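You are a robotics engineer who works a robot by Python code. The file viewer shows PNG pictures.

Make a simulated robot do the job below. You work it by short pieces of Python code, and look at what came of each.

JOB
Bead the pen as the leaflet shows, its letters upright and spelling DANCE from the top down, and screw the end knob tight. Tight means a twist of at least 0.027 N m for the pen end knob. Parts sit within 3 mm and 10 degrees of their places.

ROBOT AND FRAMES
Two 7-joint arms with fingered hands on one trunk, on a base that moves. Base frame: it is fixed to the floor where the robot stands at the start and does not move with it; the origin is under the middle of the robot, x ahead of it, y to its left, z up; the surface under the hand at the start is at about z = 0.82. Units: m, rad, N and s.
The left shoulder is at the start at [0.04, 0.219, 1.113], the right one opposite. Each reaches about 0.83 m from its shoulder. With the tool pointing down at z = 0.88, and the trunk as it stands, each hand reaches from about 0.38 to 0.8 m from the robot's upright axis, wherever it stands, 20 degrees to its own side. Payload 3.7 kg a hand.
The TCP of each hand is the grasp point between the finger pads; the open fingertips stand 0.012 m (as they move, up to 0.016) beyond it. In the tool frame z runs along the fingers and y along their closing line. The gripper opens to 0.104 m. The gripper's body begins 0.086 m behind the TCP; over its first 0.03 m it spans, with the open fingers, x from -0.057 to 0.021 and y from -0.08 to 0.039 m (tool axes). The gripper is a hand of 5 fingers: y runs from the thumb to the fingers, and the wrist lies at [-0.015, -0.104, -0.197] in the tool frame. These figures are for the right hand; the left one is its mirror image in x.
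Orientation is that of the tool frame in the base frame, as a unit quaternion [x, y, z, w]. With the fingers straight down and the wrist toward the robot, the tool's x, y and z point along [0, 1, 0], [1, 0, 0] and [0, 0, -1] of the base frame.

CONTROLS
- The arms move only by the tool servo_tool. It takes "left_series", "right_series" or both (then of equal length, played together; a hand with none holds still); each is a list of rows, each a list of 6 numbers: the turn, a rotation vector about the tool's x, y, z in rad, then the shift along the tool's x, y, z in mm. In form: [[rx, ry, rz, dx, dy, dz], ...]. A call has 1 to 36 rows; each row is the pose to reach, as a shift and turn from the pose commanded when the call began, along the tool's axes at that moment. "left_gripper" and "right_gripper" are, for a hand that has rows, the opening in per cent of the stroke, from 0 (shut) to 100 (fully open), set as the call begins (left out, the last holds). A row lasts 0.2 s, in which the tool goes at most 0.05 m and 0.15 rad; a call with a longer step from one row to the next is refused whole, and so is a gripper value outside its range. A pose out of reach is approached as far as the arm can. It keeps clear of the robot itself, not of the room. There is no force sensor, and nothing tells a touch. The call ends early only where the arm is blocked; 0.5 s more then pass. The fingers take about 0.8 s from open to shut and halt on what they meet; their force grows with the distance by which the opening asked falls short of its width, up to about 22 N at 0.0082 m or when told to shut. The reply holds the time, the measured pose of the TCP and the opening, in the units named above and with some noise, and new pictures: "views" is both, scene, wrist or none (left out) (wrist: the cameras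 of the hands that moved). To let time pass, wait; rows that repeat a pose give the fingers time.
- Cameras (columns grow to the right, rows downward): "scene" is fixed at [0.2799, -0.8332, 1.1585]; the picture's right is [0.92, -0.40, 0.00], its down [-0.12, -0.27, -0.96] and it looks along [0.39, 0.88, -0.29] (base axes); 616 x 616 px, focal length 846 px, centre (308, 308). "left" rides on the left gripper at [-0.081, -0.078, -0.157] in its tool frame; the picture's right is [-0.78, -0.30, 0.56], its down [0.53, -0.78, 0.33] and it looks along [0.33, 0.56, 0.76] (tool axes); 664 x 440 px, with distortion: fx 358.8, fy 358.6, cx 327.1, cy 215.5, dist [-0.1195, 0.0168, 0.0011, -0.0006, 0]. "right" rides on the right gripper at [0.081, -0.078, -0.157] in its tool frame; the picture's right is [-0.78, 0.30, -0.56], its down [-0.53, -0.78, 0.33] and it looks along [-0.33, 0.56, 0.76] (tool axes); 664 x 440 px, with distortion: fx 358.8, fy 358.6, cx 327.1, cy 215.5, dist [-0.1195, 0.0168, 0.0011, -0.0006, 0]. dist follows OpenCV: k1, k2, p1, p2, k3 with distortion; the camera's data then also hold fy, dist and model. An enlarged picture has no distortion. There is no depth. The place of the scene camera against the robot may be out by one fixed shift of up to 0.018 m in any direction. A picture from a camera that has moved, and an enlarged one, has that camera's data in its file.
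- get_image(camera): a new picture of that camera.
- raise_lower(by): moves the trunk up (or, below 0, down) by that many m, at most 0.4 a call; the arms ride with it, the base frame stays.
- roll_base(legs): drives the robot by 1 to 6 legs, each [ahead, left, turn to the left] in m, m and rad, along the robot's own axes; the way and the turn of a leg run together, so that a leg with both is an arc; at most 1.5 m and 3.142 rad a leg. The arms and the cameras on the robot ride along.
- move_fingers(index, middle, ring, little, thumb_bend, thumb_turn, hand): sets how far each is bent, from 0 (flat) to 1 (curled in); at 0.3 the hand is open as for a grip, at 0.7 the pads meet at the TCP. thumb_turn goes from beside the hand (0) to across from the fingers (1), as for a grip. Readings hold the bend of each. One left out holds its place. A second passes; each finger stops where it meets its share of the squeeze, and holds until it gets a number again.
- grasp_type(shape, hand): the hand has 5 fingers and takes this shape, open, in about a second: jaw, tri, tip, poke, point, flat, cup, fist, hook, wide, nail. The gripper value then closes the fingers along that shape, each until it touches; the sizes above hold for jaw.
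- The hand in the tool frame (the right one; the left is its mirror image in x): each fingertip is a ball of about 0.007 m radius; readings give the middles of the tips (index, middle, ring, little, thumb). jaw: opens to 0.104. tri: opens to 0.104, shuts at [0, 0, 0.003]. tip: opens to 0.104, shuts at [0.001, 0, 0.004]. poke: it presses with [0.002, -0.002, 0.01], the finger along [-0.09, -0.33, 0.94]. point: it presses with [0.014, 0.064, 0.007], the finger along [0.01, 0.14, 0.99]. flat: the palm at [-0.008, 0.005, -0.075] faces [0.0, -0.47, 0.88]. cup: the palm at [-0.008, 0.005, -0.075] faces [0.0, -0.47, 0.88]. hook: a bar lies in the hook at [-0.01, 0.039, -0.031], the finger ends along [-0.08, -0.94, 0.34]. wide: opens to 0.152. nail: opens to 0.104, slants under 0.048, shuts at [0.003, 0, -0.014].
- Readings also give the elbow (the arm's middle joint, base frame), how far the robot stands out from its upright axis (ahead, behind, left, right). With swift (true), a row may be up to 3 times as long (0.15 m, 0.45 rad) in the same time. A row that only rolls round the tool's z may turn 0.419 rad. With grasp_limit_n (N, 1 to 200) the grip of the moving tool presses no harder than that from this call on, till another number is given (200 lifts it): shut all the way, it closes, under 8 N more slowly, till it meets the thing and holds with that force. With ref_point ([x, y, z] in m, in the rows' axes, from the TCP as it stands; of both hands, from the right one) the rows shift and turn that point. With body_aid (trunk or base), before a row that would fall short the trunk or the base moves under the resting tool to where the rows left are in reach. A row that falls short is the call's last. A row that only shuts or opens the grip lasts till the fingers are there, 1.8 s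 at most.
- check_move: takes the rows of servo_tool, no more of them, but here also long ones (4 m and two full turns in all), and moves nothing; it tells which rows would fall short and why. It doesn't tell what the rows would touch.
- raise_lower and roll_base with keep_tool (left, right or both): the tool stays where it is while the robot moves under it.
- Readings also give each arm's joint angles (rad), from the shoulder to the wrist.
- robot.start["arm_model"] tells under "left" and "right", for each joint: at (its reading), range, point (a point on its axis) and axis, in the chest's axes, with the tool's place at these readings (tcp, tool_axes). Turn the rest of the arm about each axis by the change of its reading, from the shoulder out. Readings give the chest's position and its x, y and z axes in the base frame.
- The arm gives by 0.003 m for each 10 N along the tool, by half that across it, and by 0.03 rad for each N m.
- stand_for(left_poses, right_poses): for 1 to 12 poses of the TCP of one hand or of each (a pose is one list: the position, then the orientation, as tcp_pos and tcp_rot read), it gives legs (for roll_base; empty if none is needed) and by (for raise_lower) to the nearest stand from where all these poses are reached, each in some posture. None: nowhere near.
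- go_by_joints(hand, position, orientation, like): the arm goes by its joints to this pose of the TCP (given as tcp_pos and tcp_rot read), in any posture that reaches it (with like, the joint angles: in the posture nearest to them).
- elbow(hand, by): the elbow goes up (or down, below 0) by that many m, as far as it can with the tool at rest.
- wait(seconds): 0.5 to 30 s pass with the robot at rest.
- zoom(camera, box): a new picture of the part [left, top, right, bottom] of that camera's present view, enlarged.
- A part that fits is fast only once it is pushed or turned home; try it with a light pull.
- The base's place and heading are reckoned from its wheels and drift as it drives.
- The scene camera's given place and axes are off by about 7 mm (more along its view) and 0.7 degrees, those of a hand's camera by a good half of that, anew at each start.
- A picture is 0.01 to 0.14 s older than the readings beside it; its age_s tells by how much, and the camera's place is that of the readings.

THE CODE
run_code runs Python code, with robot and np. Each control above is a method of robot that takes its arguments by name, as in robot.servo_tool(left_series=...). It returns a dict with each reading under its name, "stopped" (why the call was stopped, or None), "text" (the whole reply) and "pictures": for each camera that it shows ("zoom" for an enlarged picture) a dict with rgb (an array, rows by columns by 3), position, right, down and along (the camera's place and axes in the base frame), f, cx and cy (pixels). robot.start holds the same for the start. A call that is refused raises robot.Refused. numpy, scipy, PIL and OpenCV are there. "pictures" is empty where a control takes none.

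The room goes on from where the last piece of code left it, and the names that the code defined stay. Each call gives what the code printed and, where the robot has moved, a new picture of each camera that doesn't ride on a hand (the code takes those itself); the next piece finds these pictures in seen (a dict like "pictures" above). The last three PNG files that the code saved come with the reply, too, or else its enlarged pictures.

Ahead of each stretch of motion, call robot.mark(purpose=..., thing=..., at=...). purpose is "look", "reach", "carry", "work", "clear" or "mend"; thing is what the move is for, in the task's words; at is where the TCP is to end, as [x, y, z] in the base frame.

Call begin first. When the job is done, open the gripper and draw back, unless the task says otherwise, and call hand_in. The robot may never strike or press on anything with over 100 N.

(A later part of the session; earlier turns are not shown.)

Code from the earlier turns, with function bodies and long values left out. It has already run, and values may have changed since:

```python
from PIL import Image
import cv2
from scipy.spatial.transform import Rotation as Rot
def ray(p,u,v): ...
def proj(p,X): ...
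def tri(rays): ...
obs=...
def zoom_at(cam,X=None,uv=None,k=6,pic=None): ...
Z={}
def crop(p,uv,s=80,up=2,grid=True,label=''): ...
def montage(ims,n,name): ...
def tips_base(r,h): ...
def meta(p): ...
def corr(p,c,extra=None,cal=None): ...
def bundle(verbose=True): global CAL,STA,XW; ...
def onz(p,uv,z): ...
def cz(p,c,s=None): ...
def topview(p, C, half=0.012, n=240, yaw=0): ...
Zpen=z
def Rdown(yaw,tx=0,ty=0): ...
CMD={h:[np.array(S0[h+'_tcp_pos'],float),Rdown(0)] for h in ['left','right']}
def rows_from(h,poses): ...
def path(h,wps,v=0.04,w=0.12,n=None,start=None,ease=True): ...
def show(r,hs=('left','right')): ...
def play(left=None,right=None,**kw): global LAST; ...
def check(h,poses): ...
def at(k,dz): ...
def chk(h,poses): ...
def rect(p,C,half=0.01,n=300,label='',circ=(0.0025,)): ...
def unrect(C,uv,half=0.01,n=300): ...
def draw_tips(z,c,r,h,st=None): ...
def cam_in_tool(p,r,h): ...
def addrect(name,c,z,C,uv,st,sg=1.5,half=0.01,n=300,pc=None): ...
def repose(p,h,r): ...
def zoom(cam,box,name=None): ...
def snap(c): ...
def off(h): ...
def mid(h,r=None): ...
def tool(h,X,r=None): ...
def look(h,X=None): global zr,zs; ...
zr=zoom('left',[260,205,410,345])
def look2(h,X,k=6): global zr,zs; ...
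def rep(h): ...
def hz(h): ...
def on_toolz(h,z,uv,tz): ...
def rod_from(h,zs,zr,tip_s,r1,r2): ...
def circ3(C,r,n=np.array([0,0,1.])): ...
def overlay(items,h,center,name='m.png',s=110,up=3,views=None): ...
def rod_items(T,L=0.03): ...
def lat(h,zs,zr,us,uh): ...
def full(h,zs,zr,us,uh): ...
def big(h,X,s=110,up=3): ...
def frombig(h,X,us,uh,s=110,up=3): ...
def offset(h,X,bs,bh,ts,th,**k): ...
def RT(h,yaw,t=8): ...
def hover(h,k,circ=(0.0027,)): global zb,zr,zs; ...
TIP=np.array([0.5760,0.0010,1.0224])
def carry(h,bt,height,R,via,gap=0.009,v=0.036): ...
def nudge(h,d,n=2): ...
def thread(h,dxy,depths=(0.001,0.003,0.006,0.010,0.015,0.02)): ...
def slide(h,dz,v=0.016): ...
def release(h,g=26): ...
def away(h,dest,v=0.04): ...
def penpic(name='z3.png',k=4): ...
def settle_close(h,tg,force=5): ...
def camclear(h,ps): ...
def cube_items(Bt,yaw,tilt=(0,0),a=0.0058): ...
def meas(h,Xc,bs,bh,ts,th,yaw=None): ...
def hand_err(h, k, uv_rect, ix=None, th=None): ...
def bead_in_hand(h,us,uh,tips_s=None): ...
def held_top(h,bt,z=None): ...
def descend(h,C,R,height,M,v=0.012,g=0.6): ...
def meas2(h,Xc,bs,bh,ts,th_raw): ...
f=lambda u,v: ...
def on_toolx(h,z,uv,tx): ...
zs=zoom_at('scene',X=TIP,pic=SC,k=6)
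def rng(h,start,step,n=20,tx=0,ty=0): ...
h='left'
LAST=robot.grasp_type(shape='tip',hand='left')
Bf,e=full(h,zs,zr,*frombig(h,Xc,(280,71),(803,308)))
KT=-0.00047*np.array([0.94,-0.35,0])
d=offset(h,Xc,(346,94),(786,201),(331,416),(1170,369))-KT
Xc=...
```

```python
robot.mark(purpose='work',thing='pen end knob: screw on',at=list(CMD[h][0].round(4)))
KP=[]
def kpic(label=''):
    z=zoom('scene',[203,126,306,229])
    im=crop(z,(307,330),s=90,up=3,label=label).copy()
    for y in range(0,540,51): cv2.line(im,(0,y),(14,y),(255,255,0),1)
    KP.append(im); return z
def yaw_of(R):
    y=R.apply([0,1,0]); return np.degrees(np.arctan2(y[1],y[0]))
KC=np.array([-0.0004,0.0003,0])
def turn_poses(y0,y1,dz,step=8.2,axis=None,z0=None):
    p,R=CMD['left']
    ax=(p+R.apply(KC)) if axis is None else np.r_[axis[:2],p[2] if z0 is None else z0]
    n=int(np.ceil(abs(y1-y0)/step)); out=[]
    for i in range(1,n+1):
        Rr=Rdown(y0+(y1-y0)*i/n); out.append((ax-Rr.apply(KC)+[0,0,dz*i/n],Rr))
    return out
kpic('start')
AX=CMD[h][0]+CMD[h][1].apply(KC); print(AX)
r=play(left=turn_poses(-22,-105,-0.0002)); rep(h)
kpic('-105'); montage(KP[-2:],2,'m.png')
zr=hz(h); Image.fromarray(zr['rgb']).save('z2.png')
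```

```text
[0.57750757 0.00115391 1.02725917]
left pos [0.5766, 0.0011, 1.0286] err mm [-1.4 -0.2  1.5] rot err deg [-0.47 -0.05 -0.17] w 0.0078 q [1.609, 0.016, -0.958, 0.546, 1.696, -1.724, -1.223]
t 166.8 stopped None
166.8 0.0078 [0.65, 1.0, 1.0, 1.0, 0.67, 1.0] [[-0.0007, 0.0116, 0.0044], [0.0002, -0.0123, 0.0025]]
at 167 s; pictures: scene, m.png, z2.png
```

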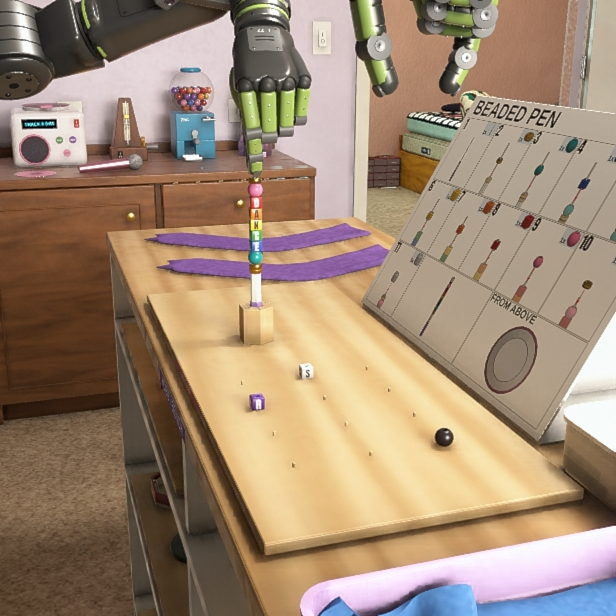

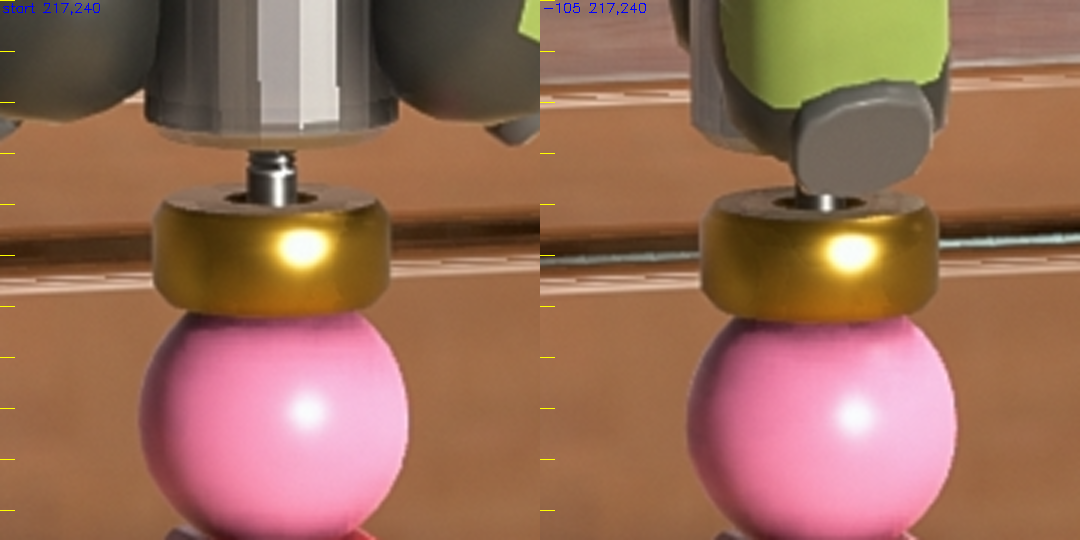

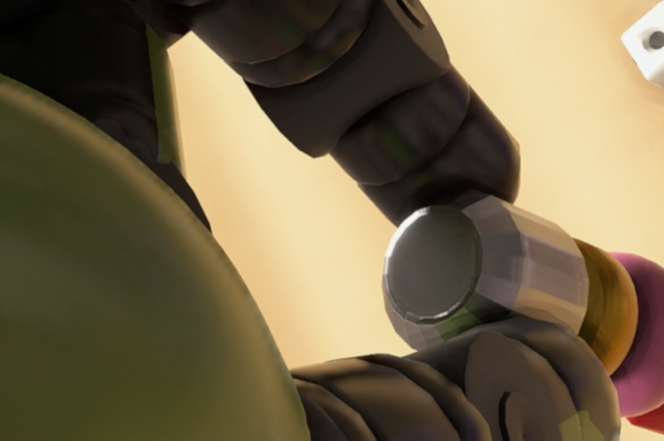

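```python
def rolls(y1,step=14.0,ease=True):
    p,R=CMD['left']; y0=yaw_of(R)
    n=int(np.ceil(abs(y1-y0)/step))+1
    t=np.arange(1,n+1)/n
    if ease: t=0.6*t+0.4*(1-np.cos(np.pi*t))/2
    return [(p.copy(),Rdown(y0+(y1-y0)*a)) for a in t]
ps=[tuple(CMD[h])]+rolls(-20)
print(np.round(rows_from(h,ps),3))
r=play(left=ps,left_gripper=29); rep(h)
def kpic(label=''):
    z=zoom('scene',[203,118,306,221])
    im=crop(z,(307,335),s=90,up=3,label=label).copy()
    KP.append(im); return z
zk0=kpic('open -20'); montage(KP[-1:],1,'m.png')
zr=hz(h); Image.fromarray(zr['rgb']).save('z2.png')
```

```text
[[ 0.     0.     0.     0.     0.     0.   ]
 [ 0.     0.    -0.134  0.     0.     0.   ]
 [ 0.     0.    -0.309  0.     0.     0.   ]
 [ 0.     0.    -0.517  0.     0.     0.   ]
 [ 0.     0.    -0.742  0.     0.     0.   ]
 [ 0.     0.    -0.967  0.     0.     0.   ]
 [ 0.     0.    -1.174  0.     0.     0.   ]
 [ 0.     0.    -1.35   0.     0.     0.   ]
 [ 0.     0.    -1.484  0.     0.     0.   ]]
left pos [0.577, 0.0015, 1.0273] err mm [-1.   0.2  0.2] rot err deg [ 0.07 -0.09  0.21] w 0.0303 q [1.569, 0.293, -1.197, 1.445, 1.068, -1.464, 0.735]
t 169.8 stopped None
169.8 0.0303 [0.57, 0.93, 0.95, 0.96, 0.59, 1.0] [[-0.0003, 0.0227, 0.004], [-0.0003, -0.0237, 0.0029]]
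at 170 s; pictures: scene, m.png, z2.png
```

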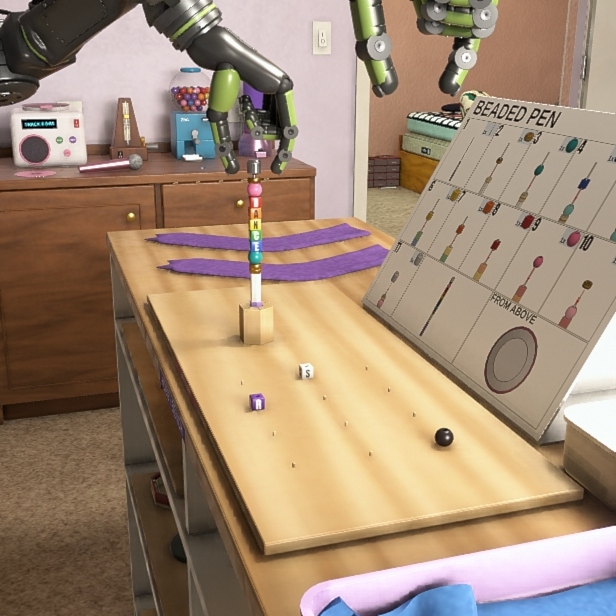

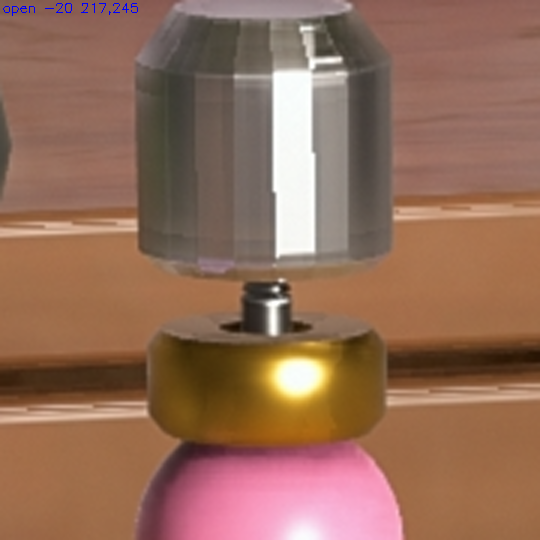

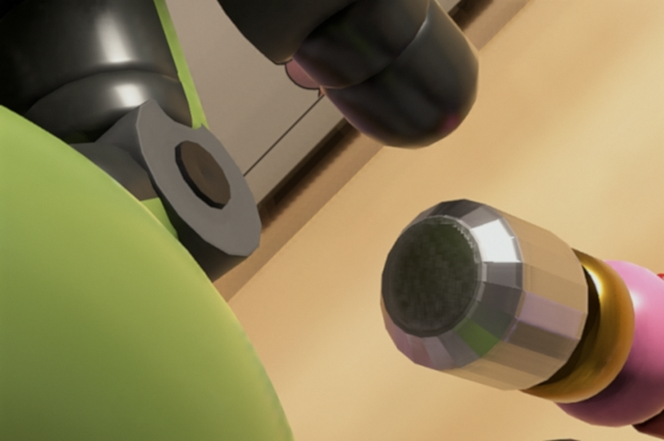

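```python
print(on_toolz(h,zr,(433,277),-0.0048)*1000)
ps=rolls(76)
chk(h,ps)
r=play(left=ps); rep(h); print(r['left_elbow'],r['chest position'])
kpic('open 76'); montage(KP[-1:],1,'m.png')
zr=zoom(h,[254,215,384,325]); Image.fromarray(zr['rgb']).save('z2.png')
```

```text
[-0.8740049  -0.93683801 -4.8       ]
left every row is in reach
left pos [0.5787, 0.0012, 1.0269] err mm [ 0.7 -0.1 -0.2] rot err deg [ 0.11 -0.01  0.33] w 0.0303 q [1.831, -0.283, -1.681, 0.565, 1.276, -2.016, 2.014]
t 172.0 stopped None
172.0 0.0303 [0.57, 0.93, 0.95, 0.96, 0.59, 1.0] [[-0.0003, 0.0227, 0.004], [-0.0003, -0.0237, 0.0029]]
[0.3307, 0.1125, 1.1894] [0.0032, -0.0018, 1.1118]
at 172 s; pictures: scene, m.png, z2.png
```

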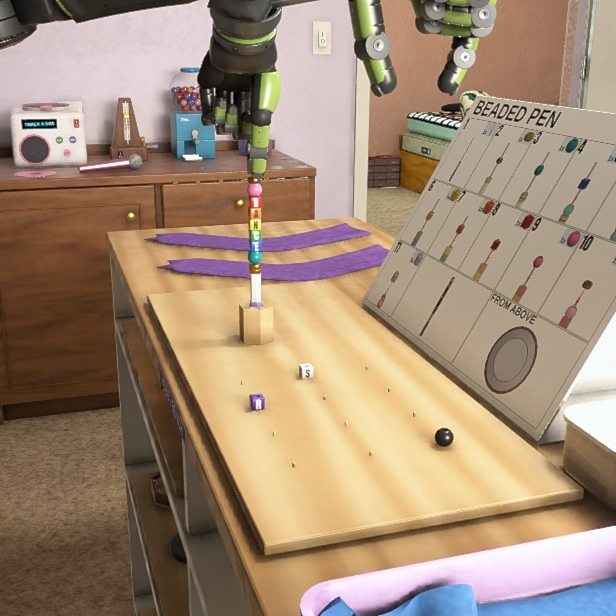

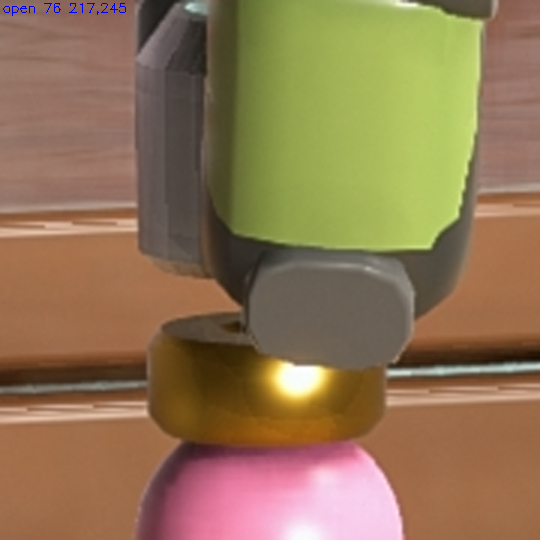

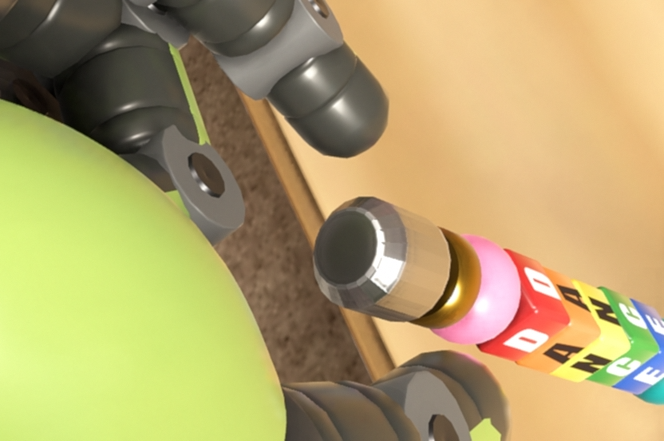

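```python
kt=on_toolz(h,zr,(347,246),-0.005); print(kt*1000)
pinch=np.array([-0.0004,-0.0003])
def cmd_for(kt,R): return CMD[h][0][:2]+R.apply(np.r_[kt[:2]-pinch,0])[:2]
c76=cmd_for(kt,CMD[h][1]); c20=cmd_for(np.array([-0.00087,-0.00094]),Rdown(-20)); print(CMD[h][0],c76,c20)
```

```text
[ 0.84554501 -0.52385478 -5.        ]
[0.57797158 0.00134016 1.02705917] [0.57670888 0.00142428] [0.57720943 0.00111739]
at 172 s; pictures: none, as the robot has not moved
```

```python
p=np.array([0.5771,0.0012,1.0268])
r=play(left=[(p,Rdown(72))]*3,left_gripper=0,grasp_limit_n=5); rep(h)
r=play(left=rolls(-105,step=11)); rep(h)
kpic('-105 b')
zr=hz(h); Image.fromarray(zr['rgb']).save('z2.png')
montage(KP[-2:],2,'m.png')
```

```text
left pos [0.5774, 0.0005, 1.0277] err mm [ 0.3 -0.7  0.9] rot err deg [-0.08  0.24 -0.06] w 0.0088 q [1.836, -0.234, -1.667, 0.667, 1.276, -2.0, 2.002]
t 173.1 stopped None
173.1 0.0088 [0.65, 0.93, 0.95, 0.96, 0.66, 1.0] [[-0.0017, 0.012, 0.004], [-0.0003, -0.014, 0.0027]]
left pos [0.5766, 0.0019, 1.027] err mm [-0.5  0.7  0.2] rot err deg [ 0.13  0.1  -0.17] w 0.0093 q [1.663, 0.038, -1.187, 0.538, 1.911, -1.665, -1.239]
t 177.3 stopped None
177.3 0.0093 [0.66, 0.99, 1.0, 1.0, 0.66, 1.0] [[-0.0011, 0.0109, 0.0043], [-0.0012, -0.0137, 0.003]]
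at 177 s; pictures: scene, z2.png, m.png
```

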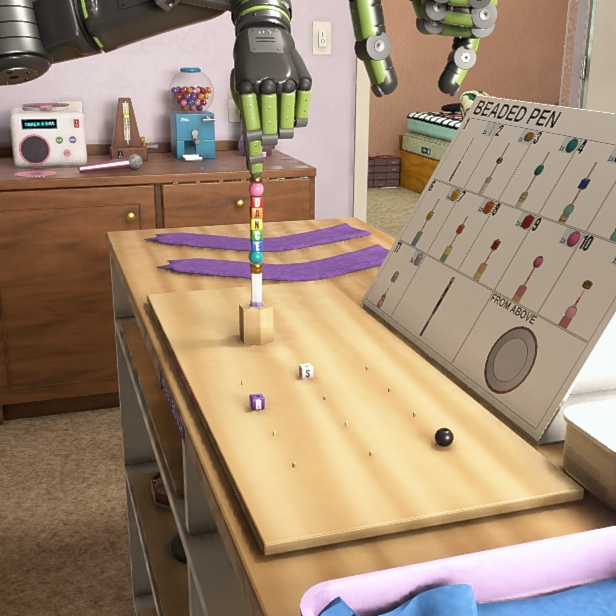

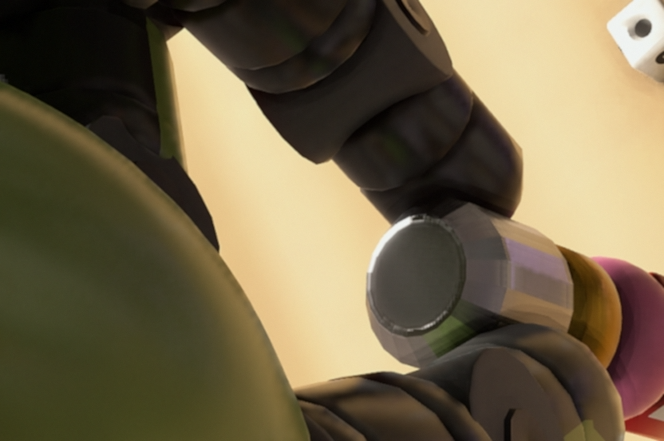

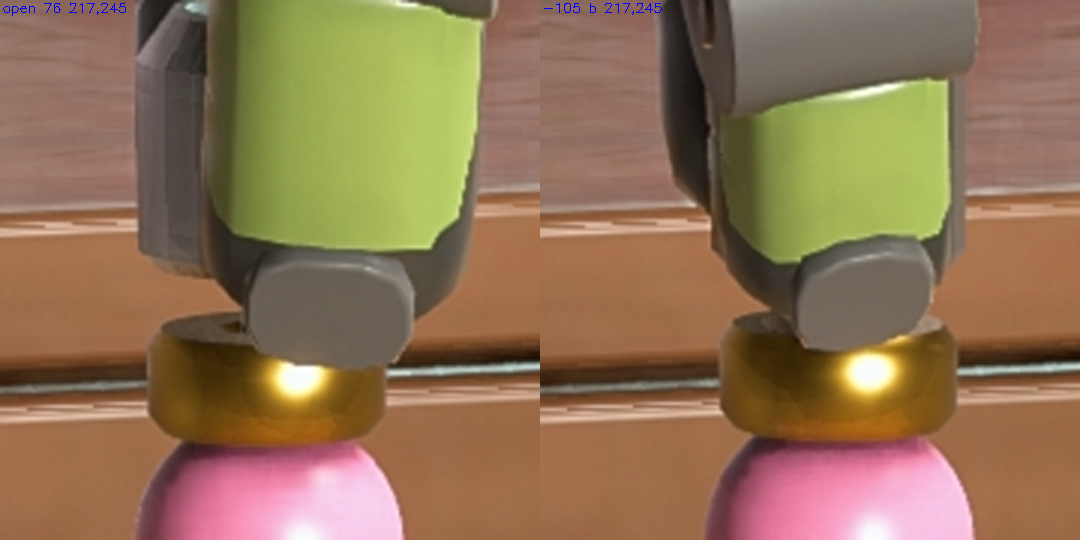

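```python
AXP=np.array([0.5764,0.0013,1.0266])
def back(y1=72,step=16,g=28):
    p0=CMD['left'][0].copy(); rs=rolls(y1,step=step); n=len(rs)
    ps=[tuple(CMD['left'])]+[(p0+(AXP-p0)*(i+1)/n,R) for i,(p,R) in enumerate(rs)]
    try: r=play(left=ps,left_gripper=g)
    except robot.Refused as ex:
        print('refused',ex); r=play(left=[tuple(CMD['left'])]+rs,left_gripper=g)
    return r
back()
kpic('open 72 b')
zr=zoom(h,[254,215,384,325]); Image.fromarray(zr['rgb']).save('z2.png')
montage([KP[-3],KP[-1]],2,'m.png')
z=zoom_at('scene',uv=(256,305),k=6); Image.fromarray(np.hstack([Zpen['rgb'][250:,150:470],z['rgb'][250:,150:470]])).save('z1.png')
```

```text
left pos [0.5767, 0.0006, 1.0277] err mm [ 0.3 -0.7  1.1] rot err deg [0.13 0.1  0.39] w 0.0282 q [1.848, -0.239, -1.691, 0.665, 1.304, -1.997, 2.007]
t 181.4 stopped None
at 181 s; pictures: scene, z2.png, m.png, z1.png
```

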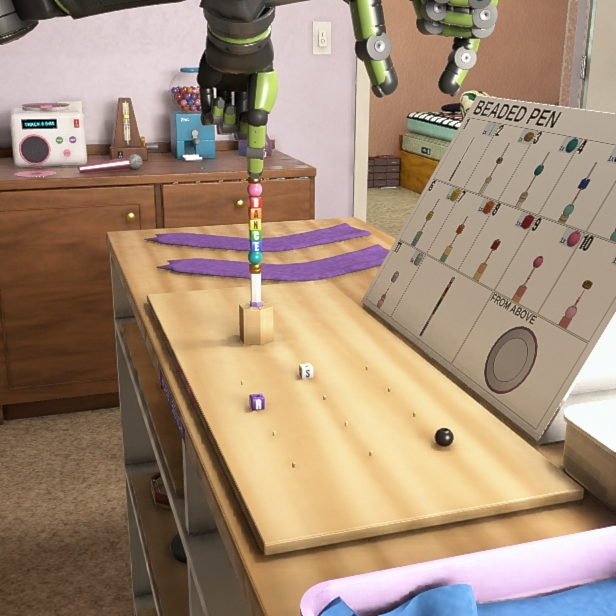

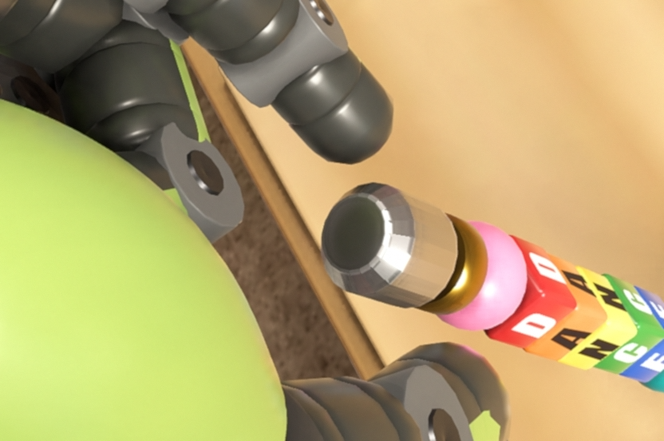

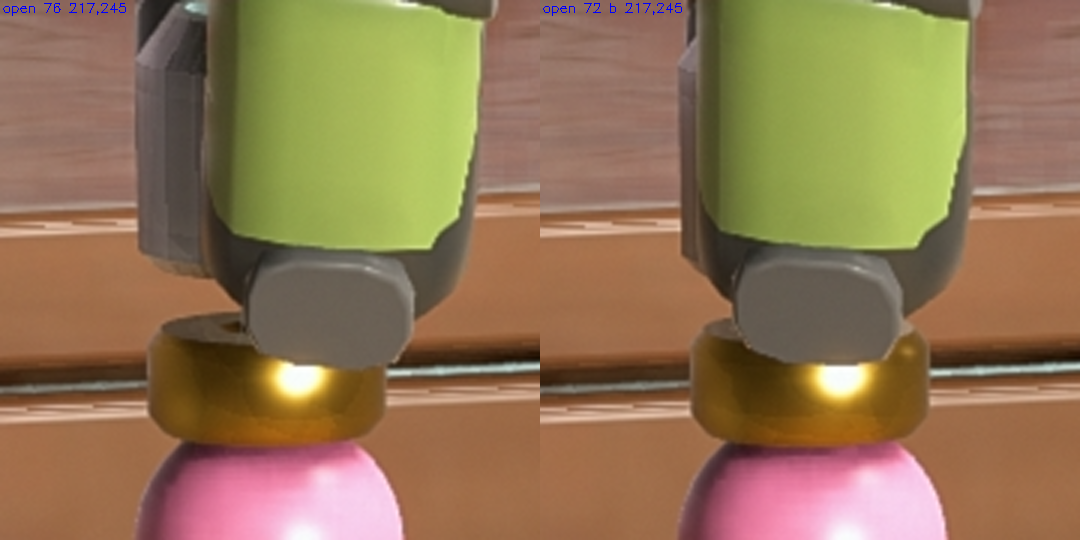

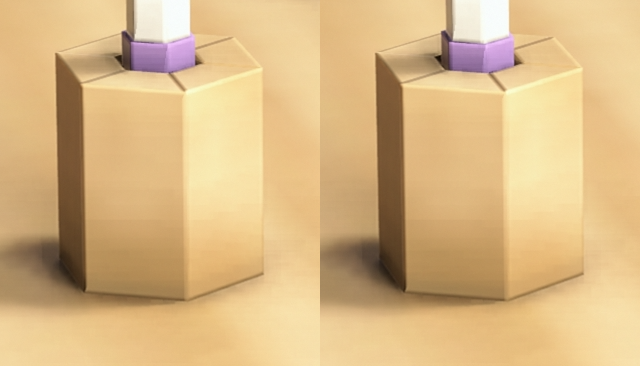

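```python
def gapm(im):
    a=im.astype(float); br=a[...,2]/(a[...,0]+1)
    row=br[232:240].mean(0); xe=100+np.argmax(row[100:260]>0.72)
    col=br[:,xe+5:xe+10].mean(1); thr=(col[236:244].mean()+col[300:310].mean())/2 if False else 0.62
    y=244
    while col[y]>thr and y<330: y+=1
    yk=y-1+(col[y-1]-thr)/(col[y-1]-col[y]+1e-9)
    c=br[:,xe+110:xe+150].mean(1); y=425
    while c[y]<0.35: y+=1
    yp=y-1+(0.35-c[y-1])/(c[y]-c[y-1])
    return xe,round(yk,1),round(yp,1),round((yp-yk)/16.9,2)
for i in (2,3,5): print(gapm(KP[i]))
print(on_toolz(h,zr,(353,232),-0.0045)*1000)
NS=2
def stroke(force=5,y1=-105,step=12):
    global NS
    NS+=1
    r=play(left=[tuple(CMD['left'])]+rolls(y1,step=step),left_gripper=0,grasp_limit_n=force); rep('left')
    kpic(f'end {NS}')
def cycle():
    stroke(); AXP[2]-=0.0002; back(); kpic(f'open {NS}'); g=gapm(KP[-1]); print('GAP',NS,g); return g
g=cycle()
montage(KP[-3:],3,'m.png')
```

```text
(np.int64(160), np.float64(270.2), np.float64(444.9), np.float64(10.33))
(np.int64(143), np.float64(257.7), np.float64(445.4), np.float64(11.11))
(np.int64(100), np.float64(325.6), np.float64(445.8), np.float64(7.11))
[-0.37616719  1.01064387 -4.5       ]
left pos [0.5769, 0.0017, 1.0266] err mm [0.5 0.4 0. ] rot err deg [-0.31  0.27 -0.17] w 0.0063 q [1.679, 0.042, -1.222, 0.532, 1.955, -1.662, -1.243]
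t 186.0 stopped None
186.0 0.0063 [0.66, 1.0, 1.0, 1.0, 0.65, 1.0] [[-0.0009, 0.0096, 0.0051], [0.0009, -0.0153, 0.0025]]
left pos [0.5769, 0.0017, 1.0267] err mm [0.5 0.4 0.3] rot err deg [-0.19  0.26  0.05] w 0.0274 q [1.854, -0.23, -1.724, 0.684, 1.342, -1.977, 2.023]
t 190.1 stopped None
GAP 3 (np.int64(100), np.float64(-150177271.8), np.float64(445.5), np.float64(8886255.46))
at 190 s; pictures: scene, m.png
```

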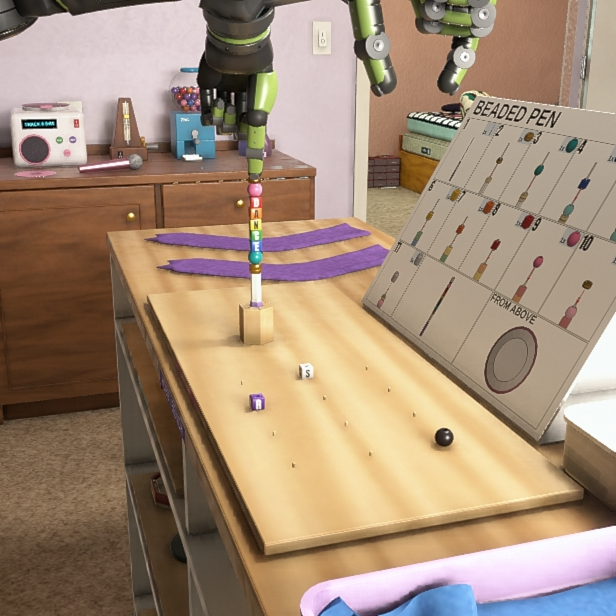

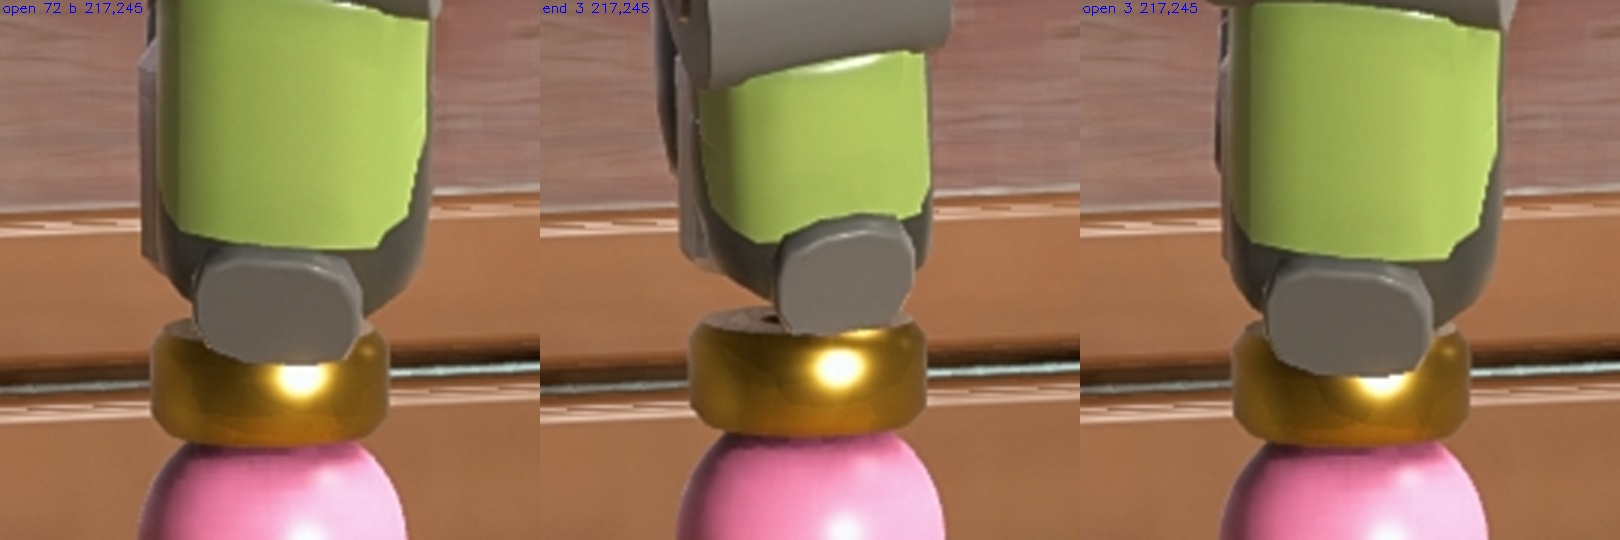

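```python
import io,contextlib
def cycle():
    with contextlib.redirect_stdout(io.StringIO()) as f:
        stroke(); a=dict(LAST); AXP[2]-=0.0002; back(); kpic(f'open {NS}')
    print(NS,'t',LAST['time_s'],'stopped',a['stopped'],LAST['stopped'],'end w',a['left_width'],'tips',np.array(a['left_fingertips'])[[0,4]].tolist(),'yaw',round(yaw_of(Rot.from_quat(a['left_tcp_rot'])),1))
    assert not a['stopped'] and not LAST['stopped']
def kshow(n):
    ims=[k[150:480,90:450] for k in KP[-2*n:]]
    for i,im in enumerate(ims):
        im=ims[i]=im.copy()
        for y in range(0,330,10): cv2.line(im,(0,y),(16 if y%50==0 else 7,y),(255,255,0),1)
    montage(ims[0::2]+ims[1::2],n,'m.png')
for i in range(3): cycle()
kshow(4)
```

```text
4 t 199.6 stopped None None end w 0.005 tips [[-0.001, 0.0107, 0.0045], [-0.0003, -0.0155, 0.0023]] yaw -104.8
5 t 208.6 stopped None None end w 0.0097 tips [[-0.001, 0.0119, 0.0043], [-0.0009, -0.0114, 0.0027]] yaw -105.2
6 t 217.2 stopped None None end w 0.0094 tips [[-0.0008, 0.0121, 0.0037], [-0.0003, -0.012, 0.0027]] yaw -105.2
at 217 s; pictures: scene, m.png
```

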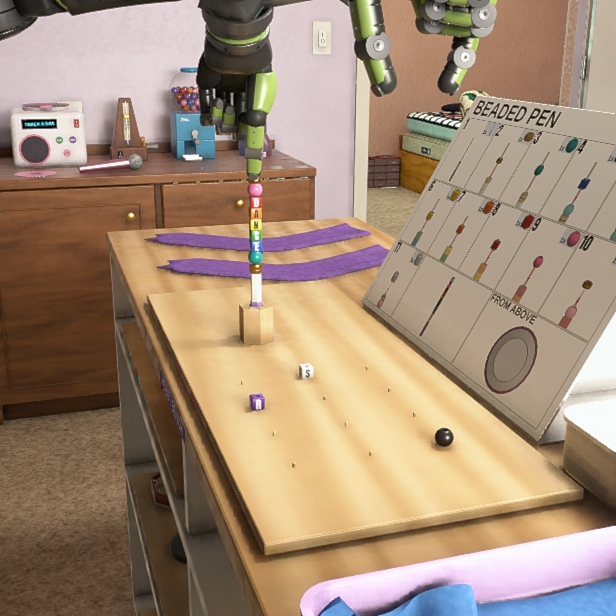

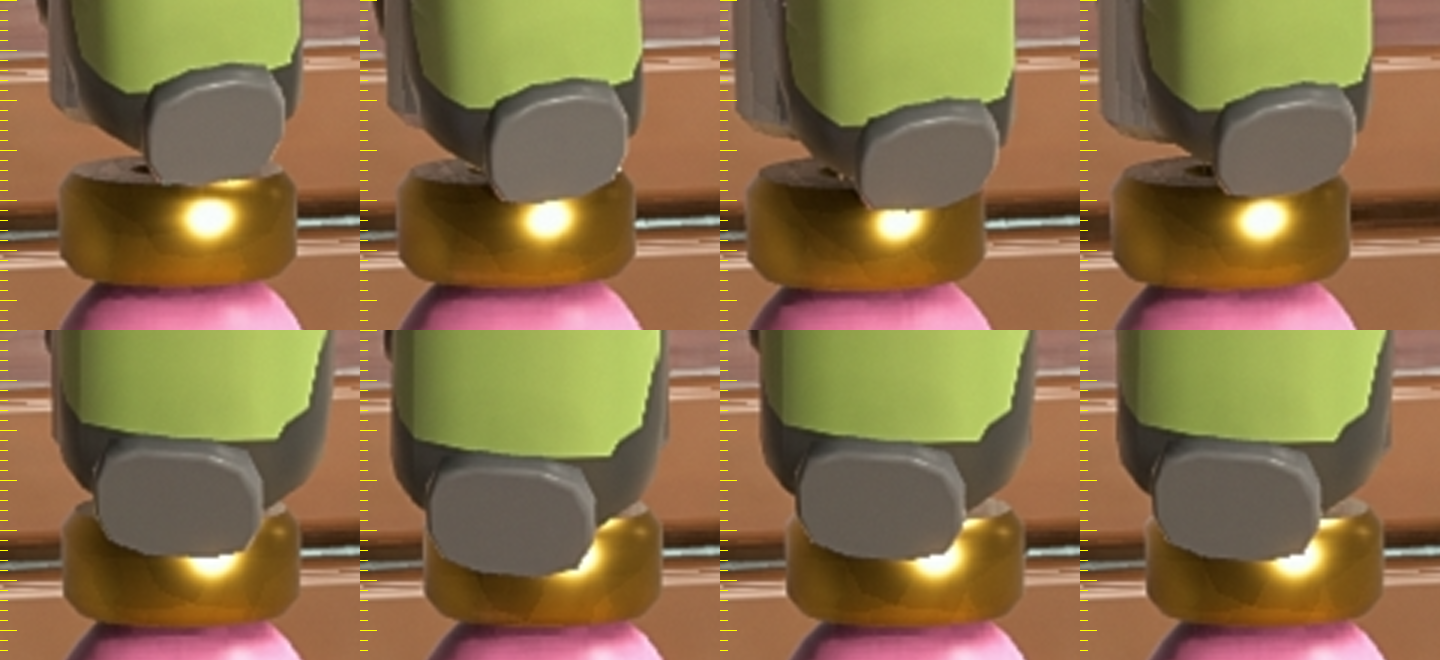

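```python
AXP[0]+=0.0006
for i in range(2): cycle()
kshow(3)
```

```text
7 t 225.9 stopped None None end w 0.0088 tips [[-0.0011, 0.0106, 0.0049], [0.0003, -0.0134, 0.0029]] yaw -104.8
8 t 234.8 stopped None None end w 0.0082 tips [[-0.0014, 0.0102, 0.0032], [0.0005, -0.0152, 0.0024]] yaw -105.3
at 235 s; pictures: scene, m.png
```

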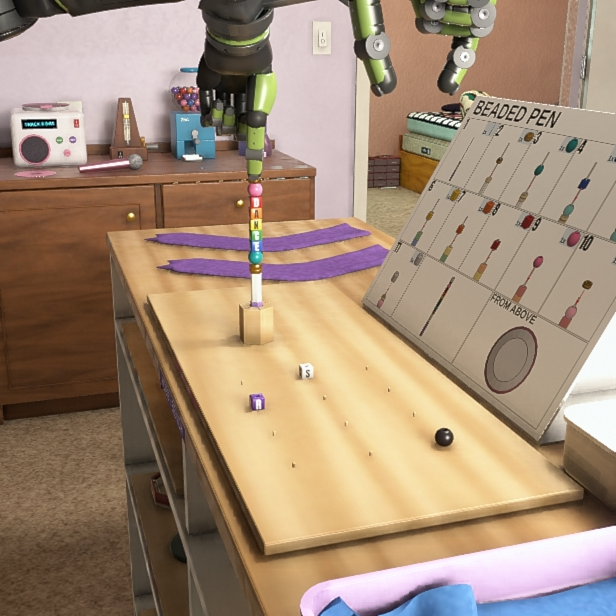

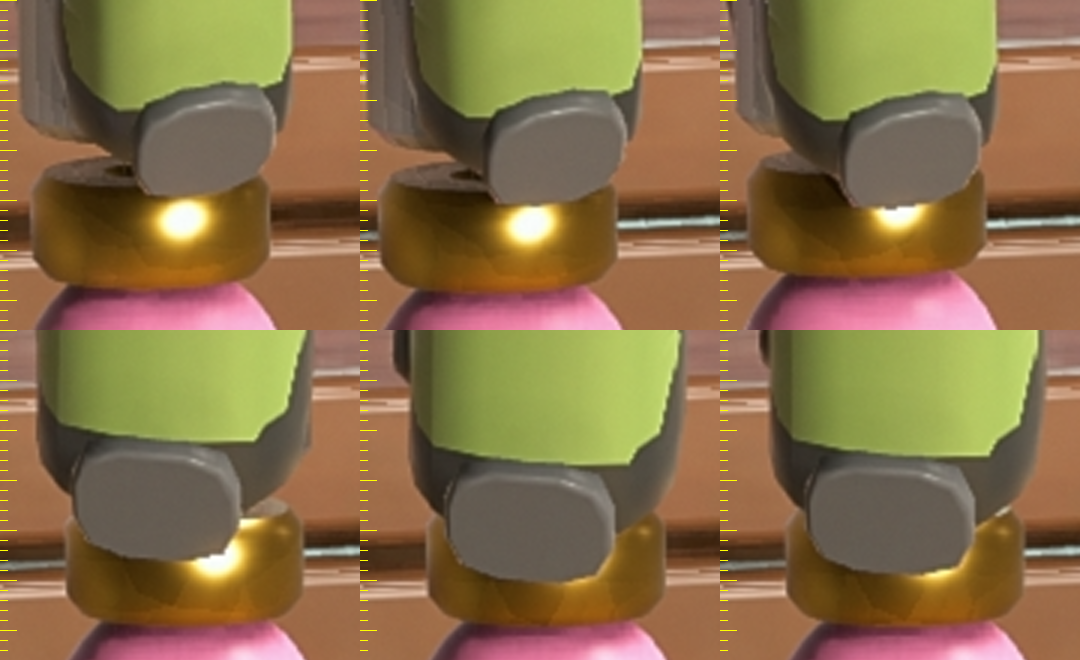

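```python
AXP[0]+=0.0006
def stroke(force=5,y1=-105,step=12,shift=(0.0005,0,-0.0007)):
    global NS
    NS+=1
    rs=rolls(y1,step=step); n=len(rs)
    rs=[(p+np.array(shift)*(i+1)/n,R) for i,(p,R) in enumerate(rs)]
    r=play(left=[tuple(CMD['left'])]+rs,left_gripper=0,grasp_limit_n=force); rep('left')
    kpic(f'end {NS}')
for i in range(2): cycle()
kshow(3)
```

```text
9 t 243.5 stopped None None end w 0.0104 tips [[-0.0011, 0.0115, 0.0034], [-0.001, -0.0134, 0.0029]] yaw -105.4
10 t 252.7 stopped None None end w 0.0081 tips [[-0.002, 0.0048, 0.0032], [0.0008, -0.0081, 0.0014]] yaw -104.7
at 253 s; pictures: scene, m.png
```

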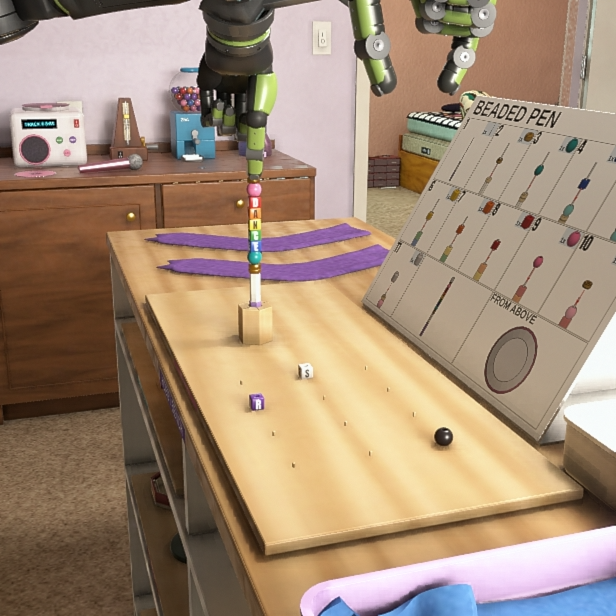

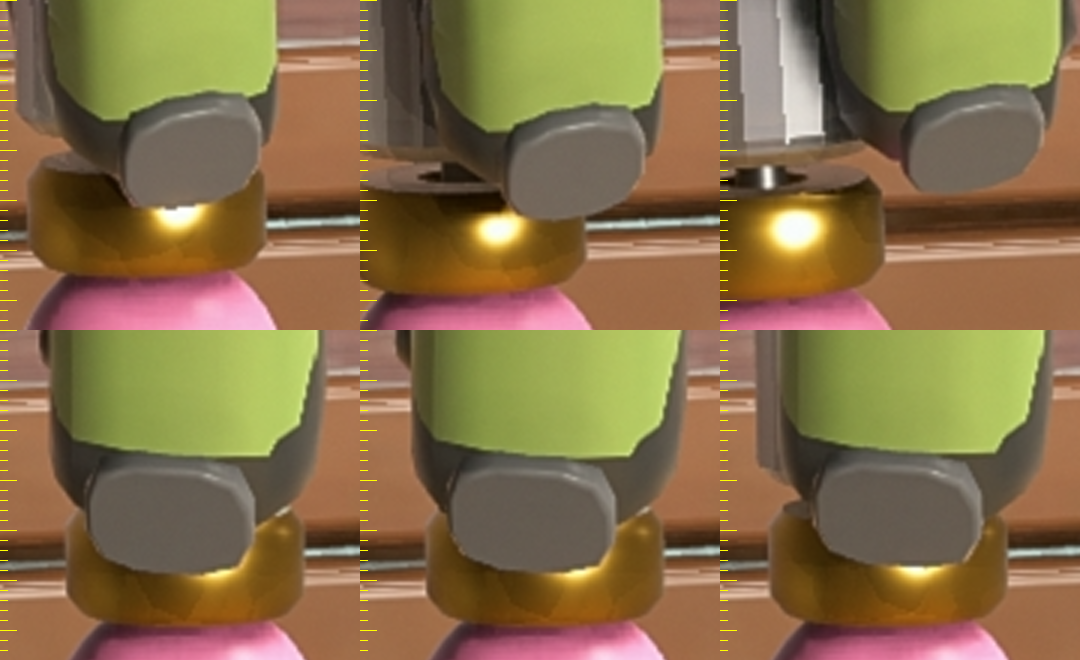

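```python
montage([KP[-6],KP[-4],KP[-2],KP[2],KP[-3],KP[-1]],3,'m.png')
z=zoom_at('scene',uv=(256,305),k=6); Image.fromarray(np.hstack([Zpen['rgb'][150:,150:470],z['rgb'][150:,150:470]])).save('z1.png')
zr=zoom(h,[254,215,384,325]); Image.fromarray(zr['rgb']).save('z2.png')
print(LAST['left_tcp_pos'],CMD['left'][0],LAST['robot x, y, heading'])
for k in ['S','R','black']:
    z=zoom_at('scene',uv=obs[k]['scene'])
    a=cv2.cvtColor(Z[k,'scene']['rgb'],cv2.COLOR_RGB2GRAY)[258:358,258:358]; b=cv2.cvtColor(z['rgb'],cv2.COLOR_RGB2GRAY)
    m=cv2.matchTemplate(b,a,cv2.TM_CCOEFF_NORMED); _,mx,_,loc=cv2.minMaxLoc(m); print(k,np.array(loc)-258,round(mx,2))
```

```text
[0.5759, 0.0027, 1.0262] [0.5776 0.0013 1.025 ] [0.0007, -0.0013, -0.001]
S [-4 -1] 0.99
R [-2  0] 1.0
black [-3 -3] 1.0
at 253 s; pictures: m.png, z1.png, z2.png
```

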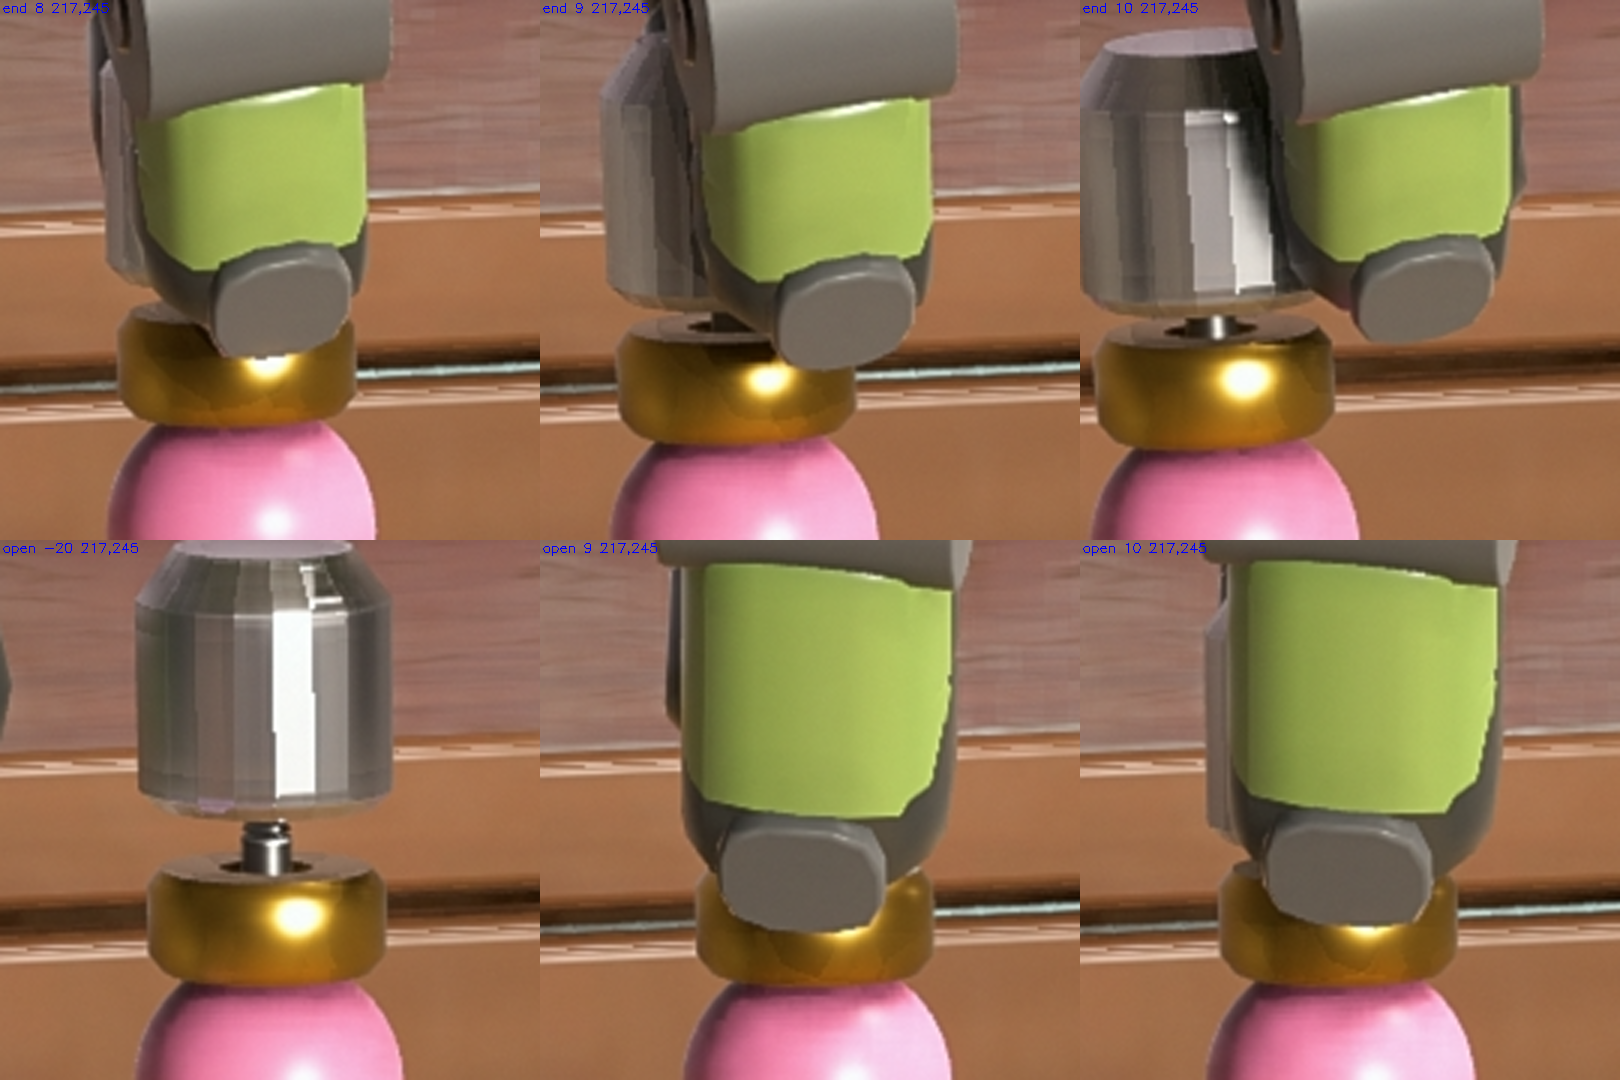

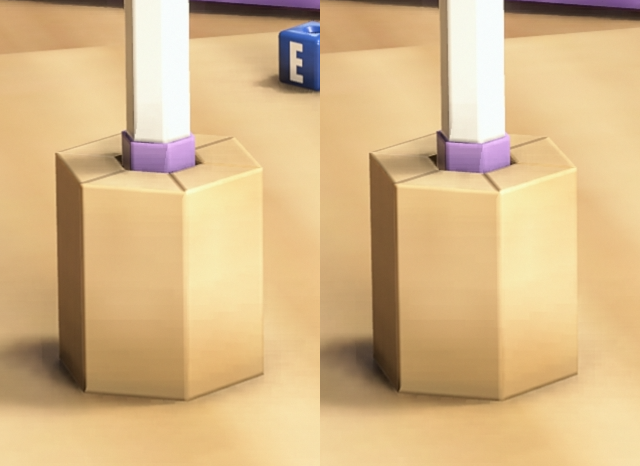

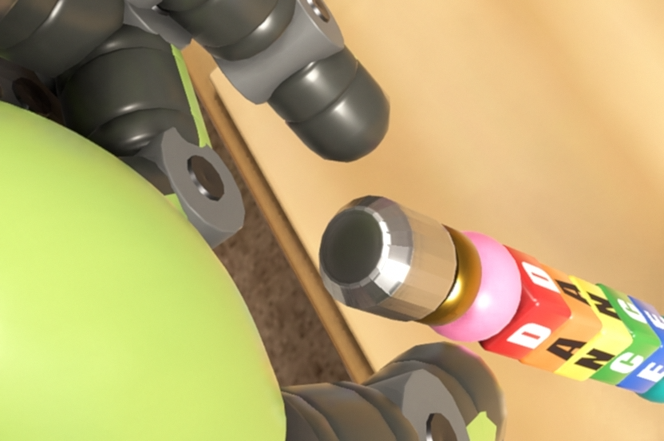

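```python
robot.mark(purpose='work',thing='pen end knob: final tightening',at=[0.5762,0.0015,1.025])
AXP=np.array([0.5764,0.0014,1.0245])
p0=CMD['left'][0].copy(); rs=rolls(0,step=15); n=len(rs)
r=play(left=[(p0+(AXP-p0)*(i+1)/n,R) for i,(p,R) in enumerate(rs)]); rep(h)
zs=kpic('open 0')
zr=zoom(h,[254,215,384,325]); Image.fromarray(zr['rgb']).save('z2.png')
montage([KP[2],KP[-1]],2,'m.png'); Image.fromarray(zs['rgb']).save('z1.png')
```

```text
left pos [0.5756, 0.0017, 1.0247] err mm [-0.8  0.3  0.2] rot err deg [-0.16  0.   -0.08] w 0.0308 q [1.855, 0.26, -1.614, 1.436, 1.237, -1.389, 1.216]
t 254.4 stopped None
254.4 0.0308 [0.58, 0.93, 0.95, 0.96, 0.57, 1.0] [[0.0001, 0.022, 0.0044], [0.0, -0.0233, 0.0029]]
at 254 s; pictures: scene, z2.png, m.png, z1.png
```

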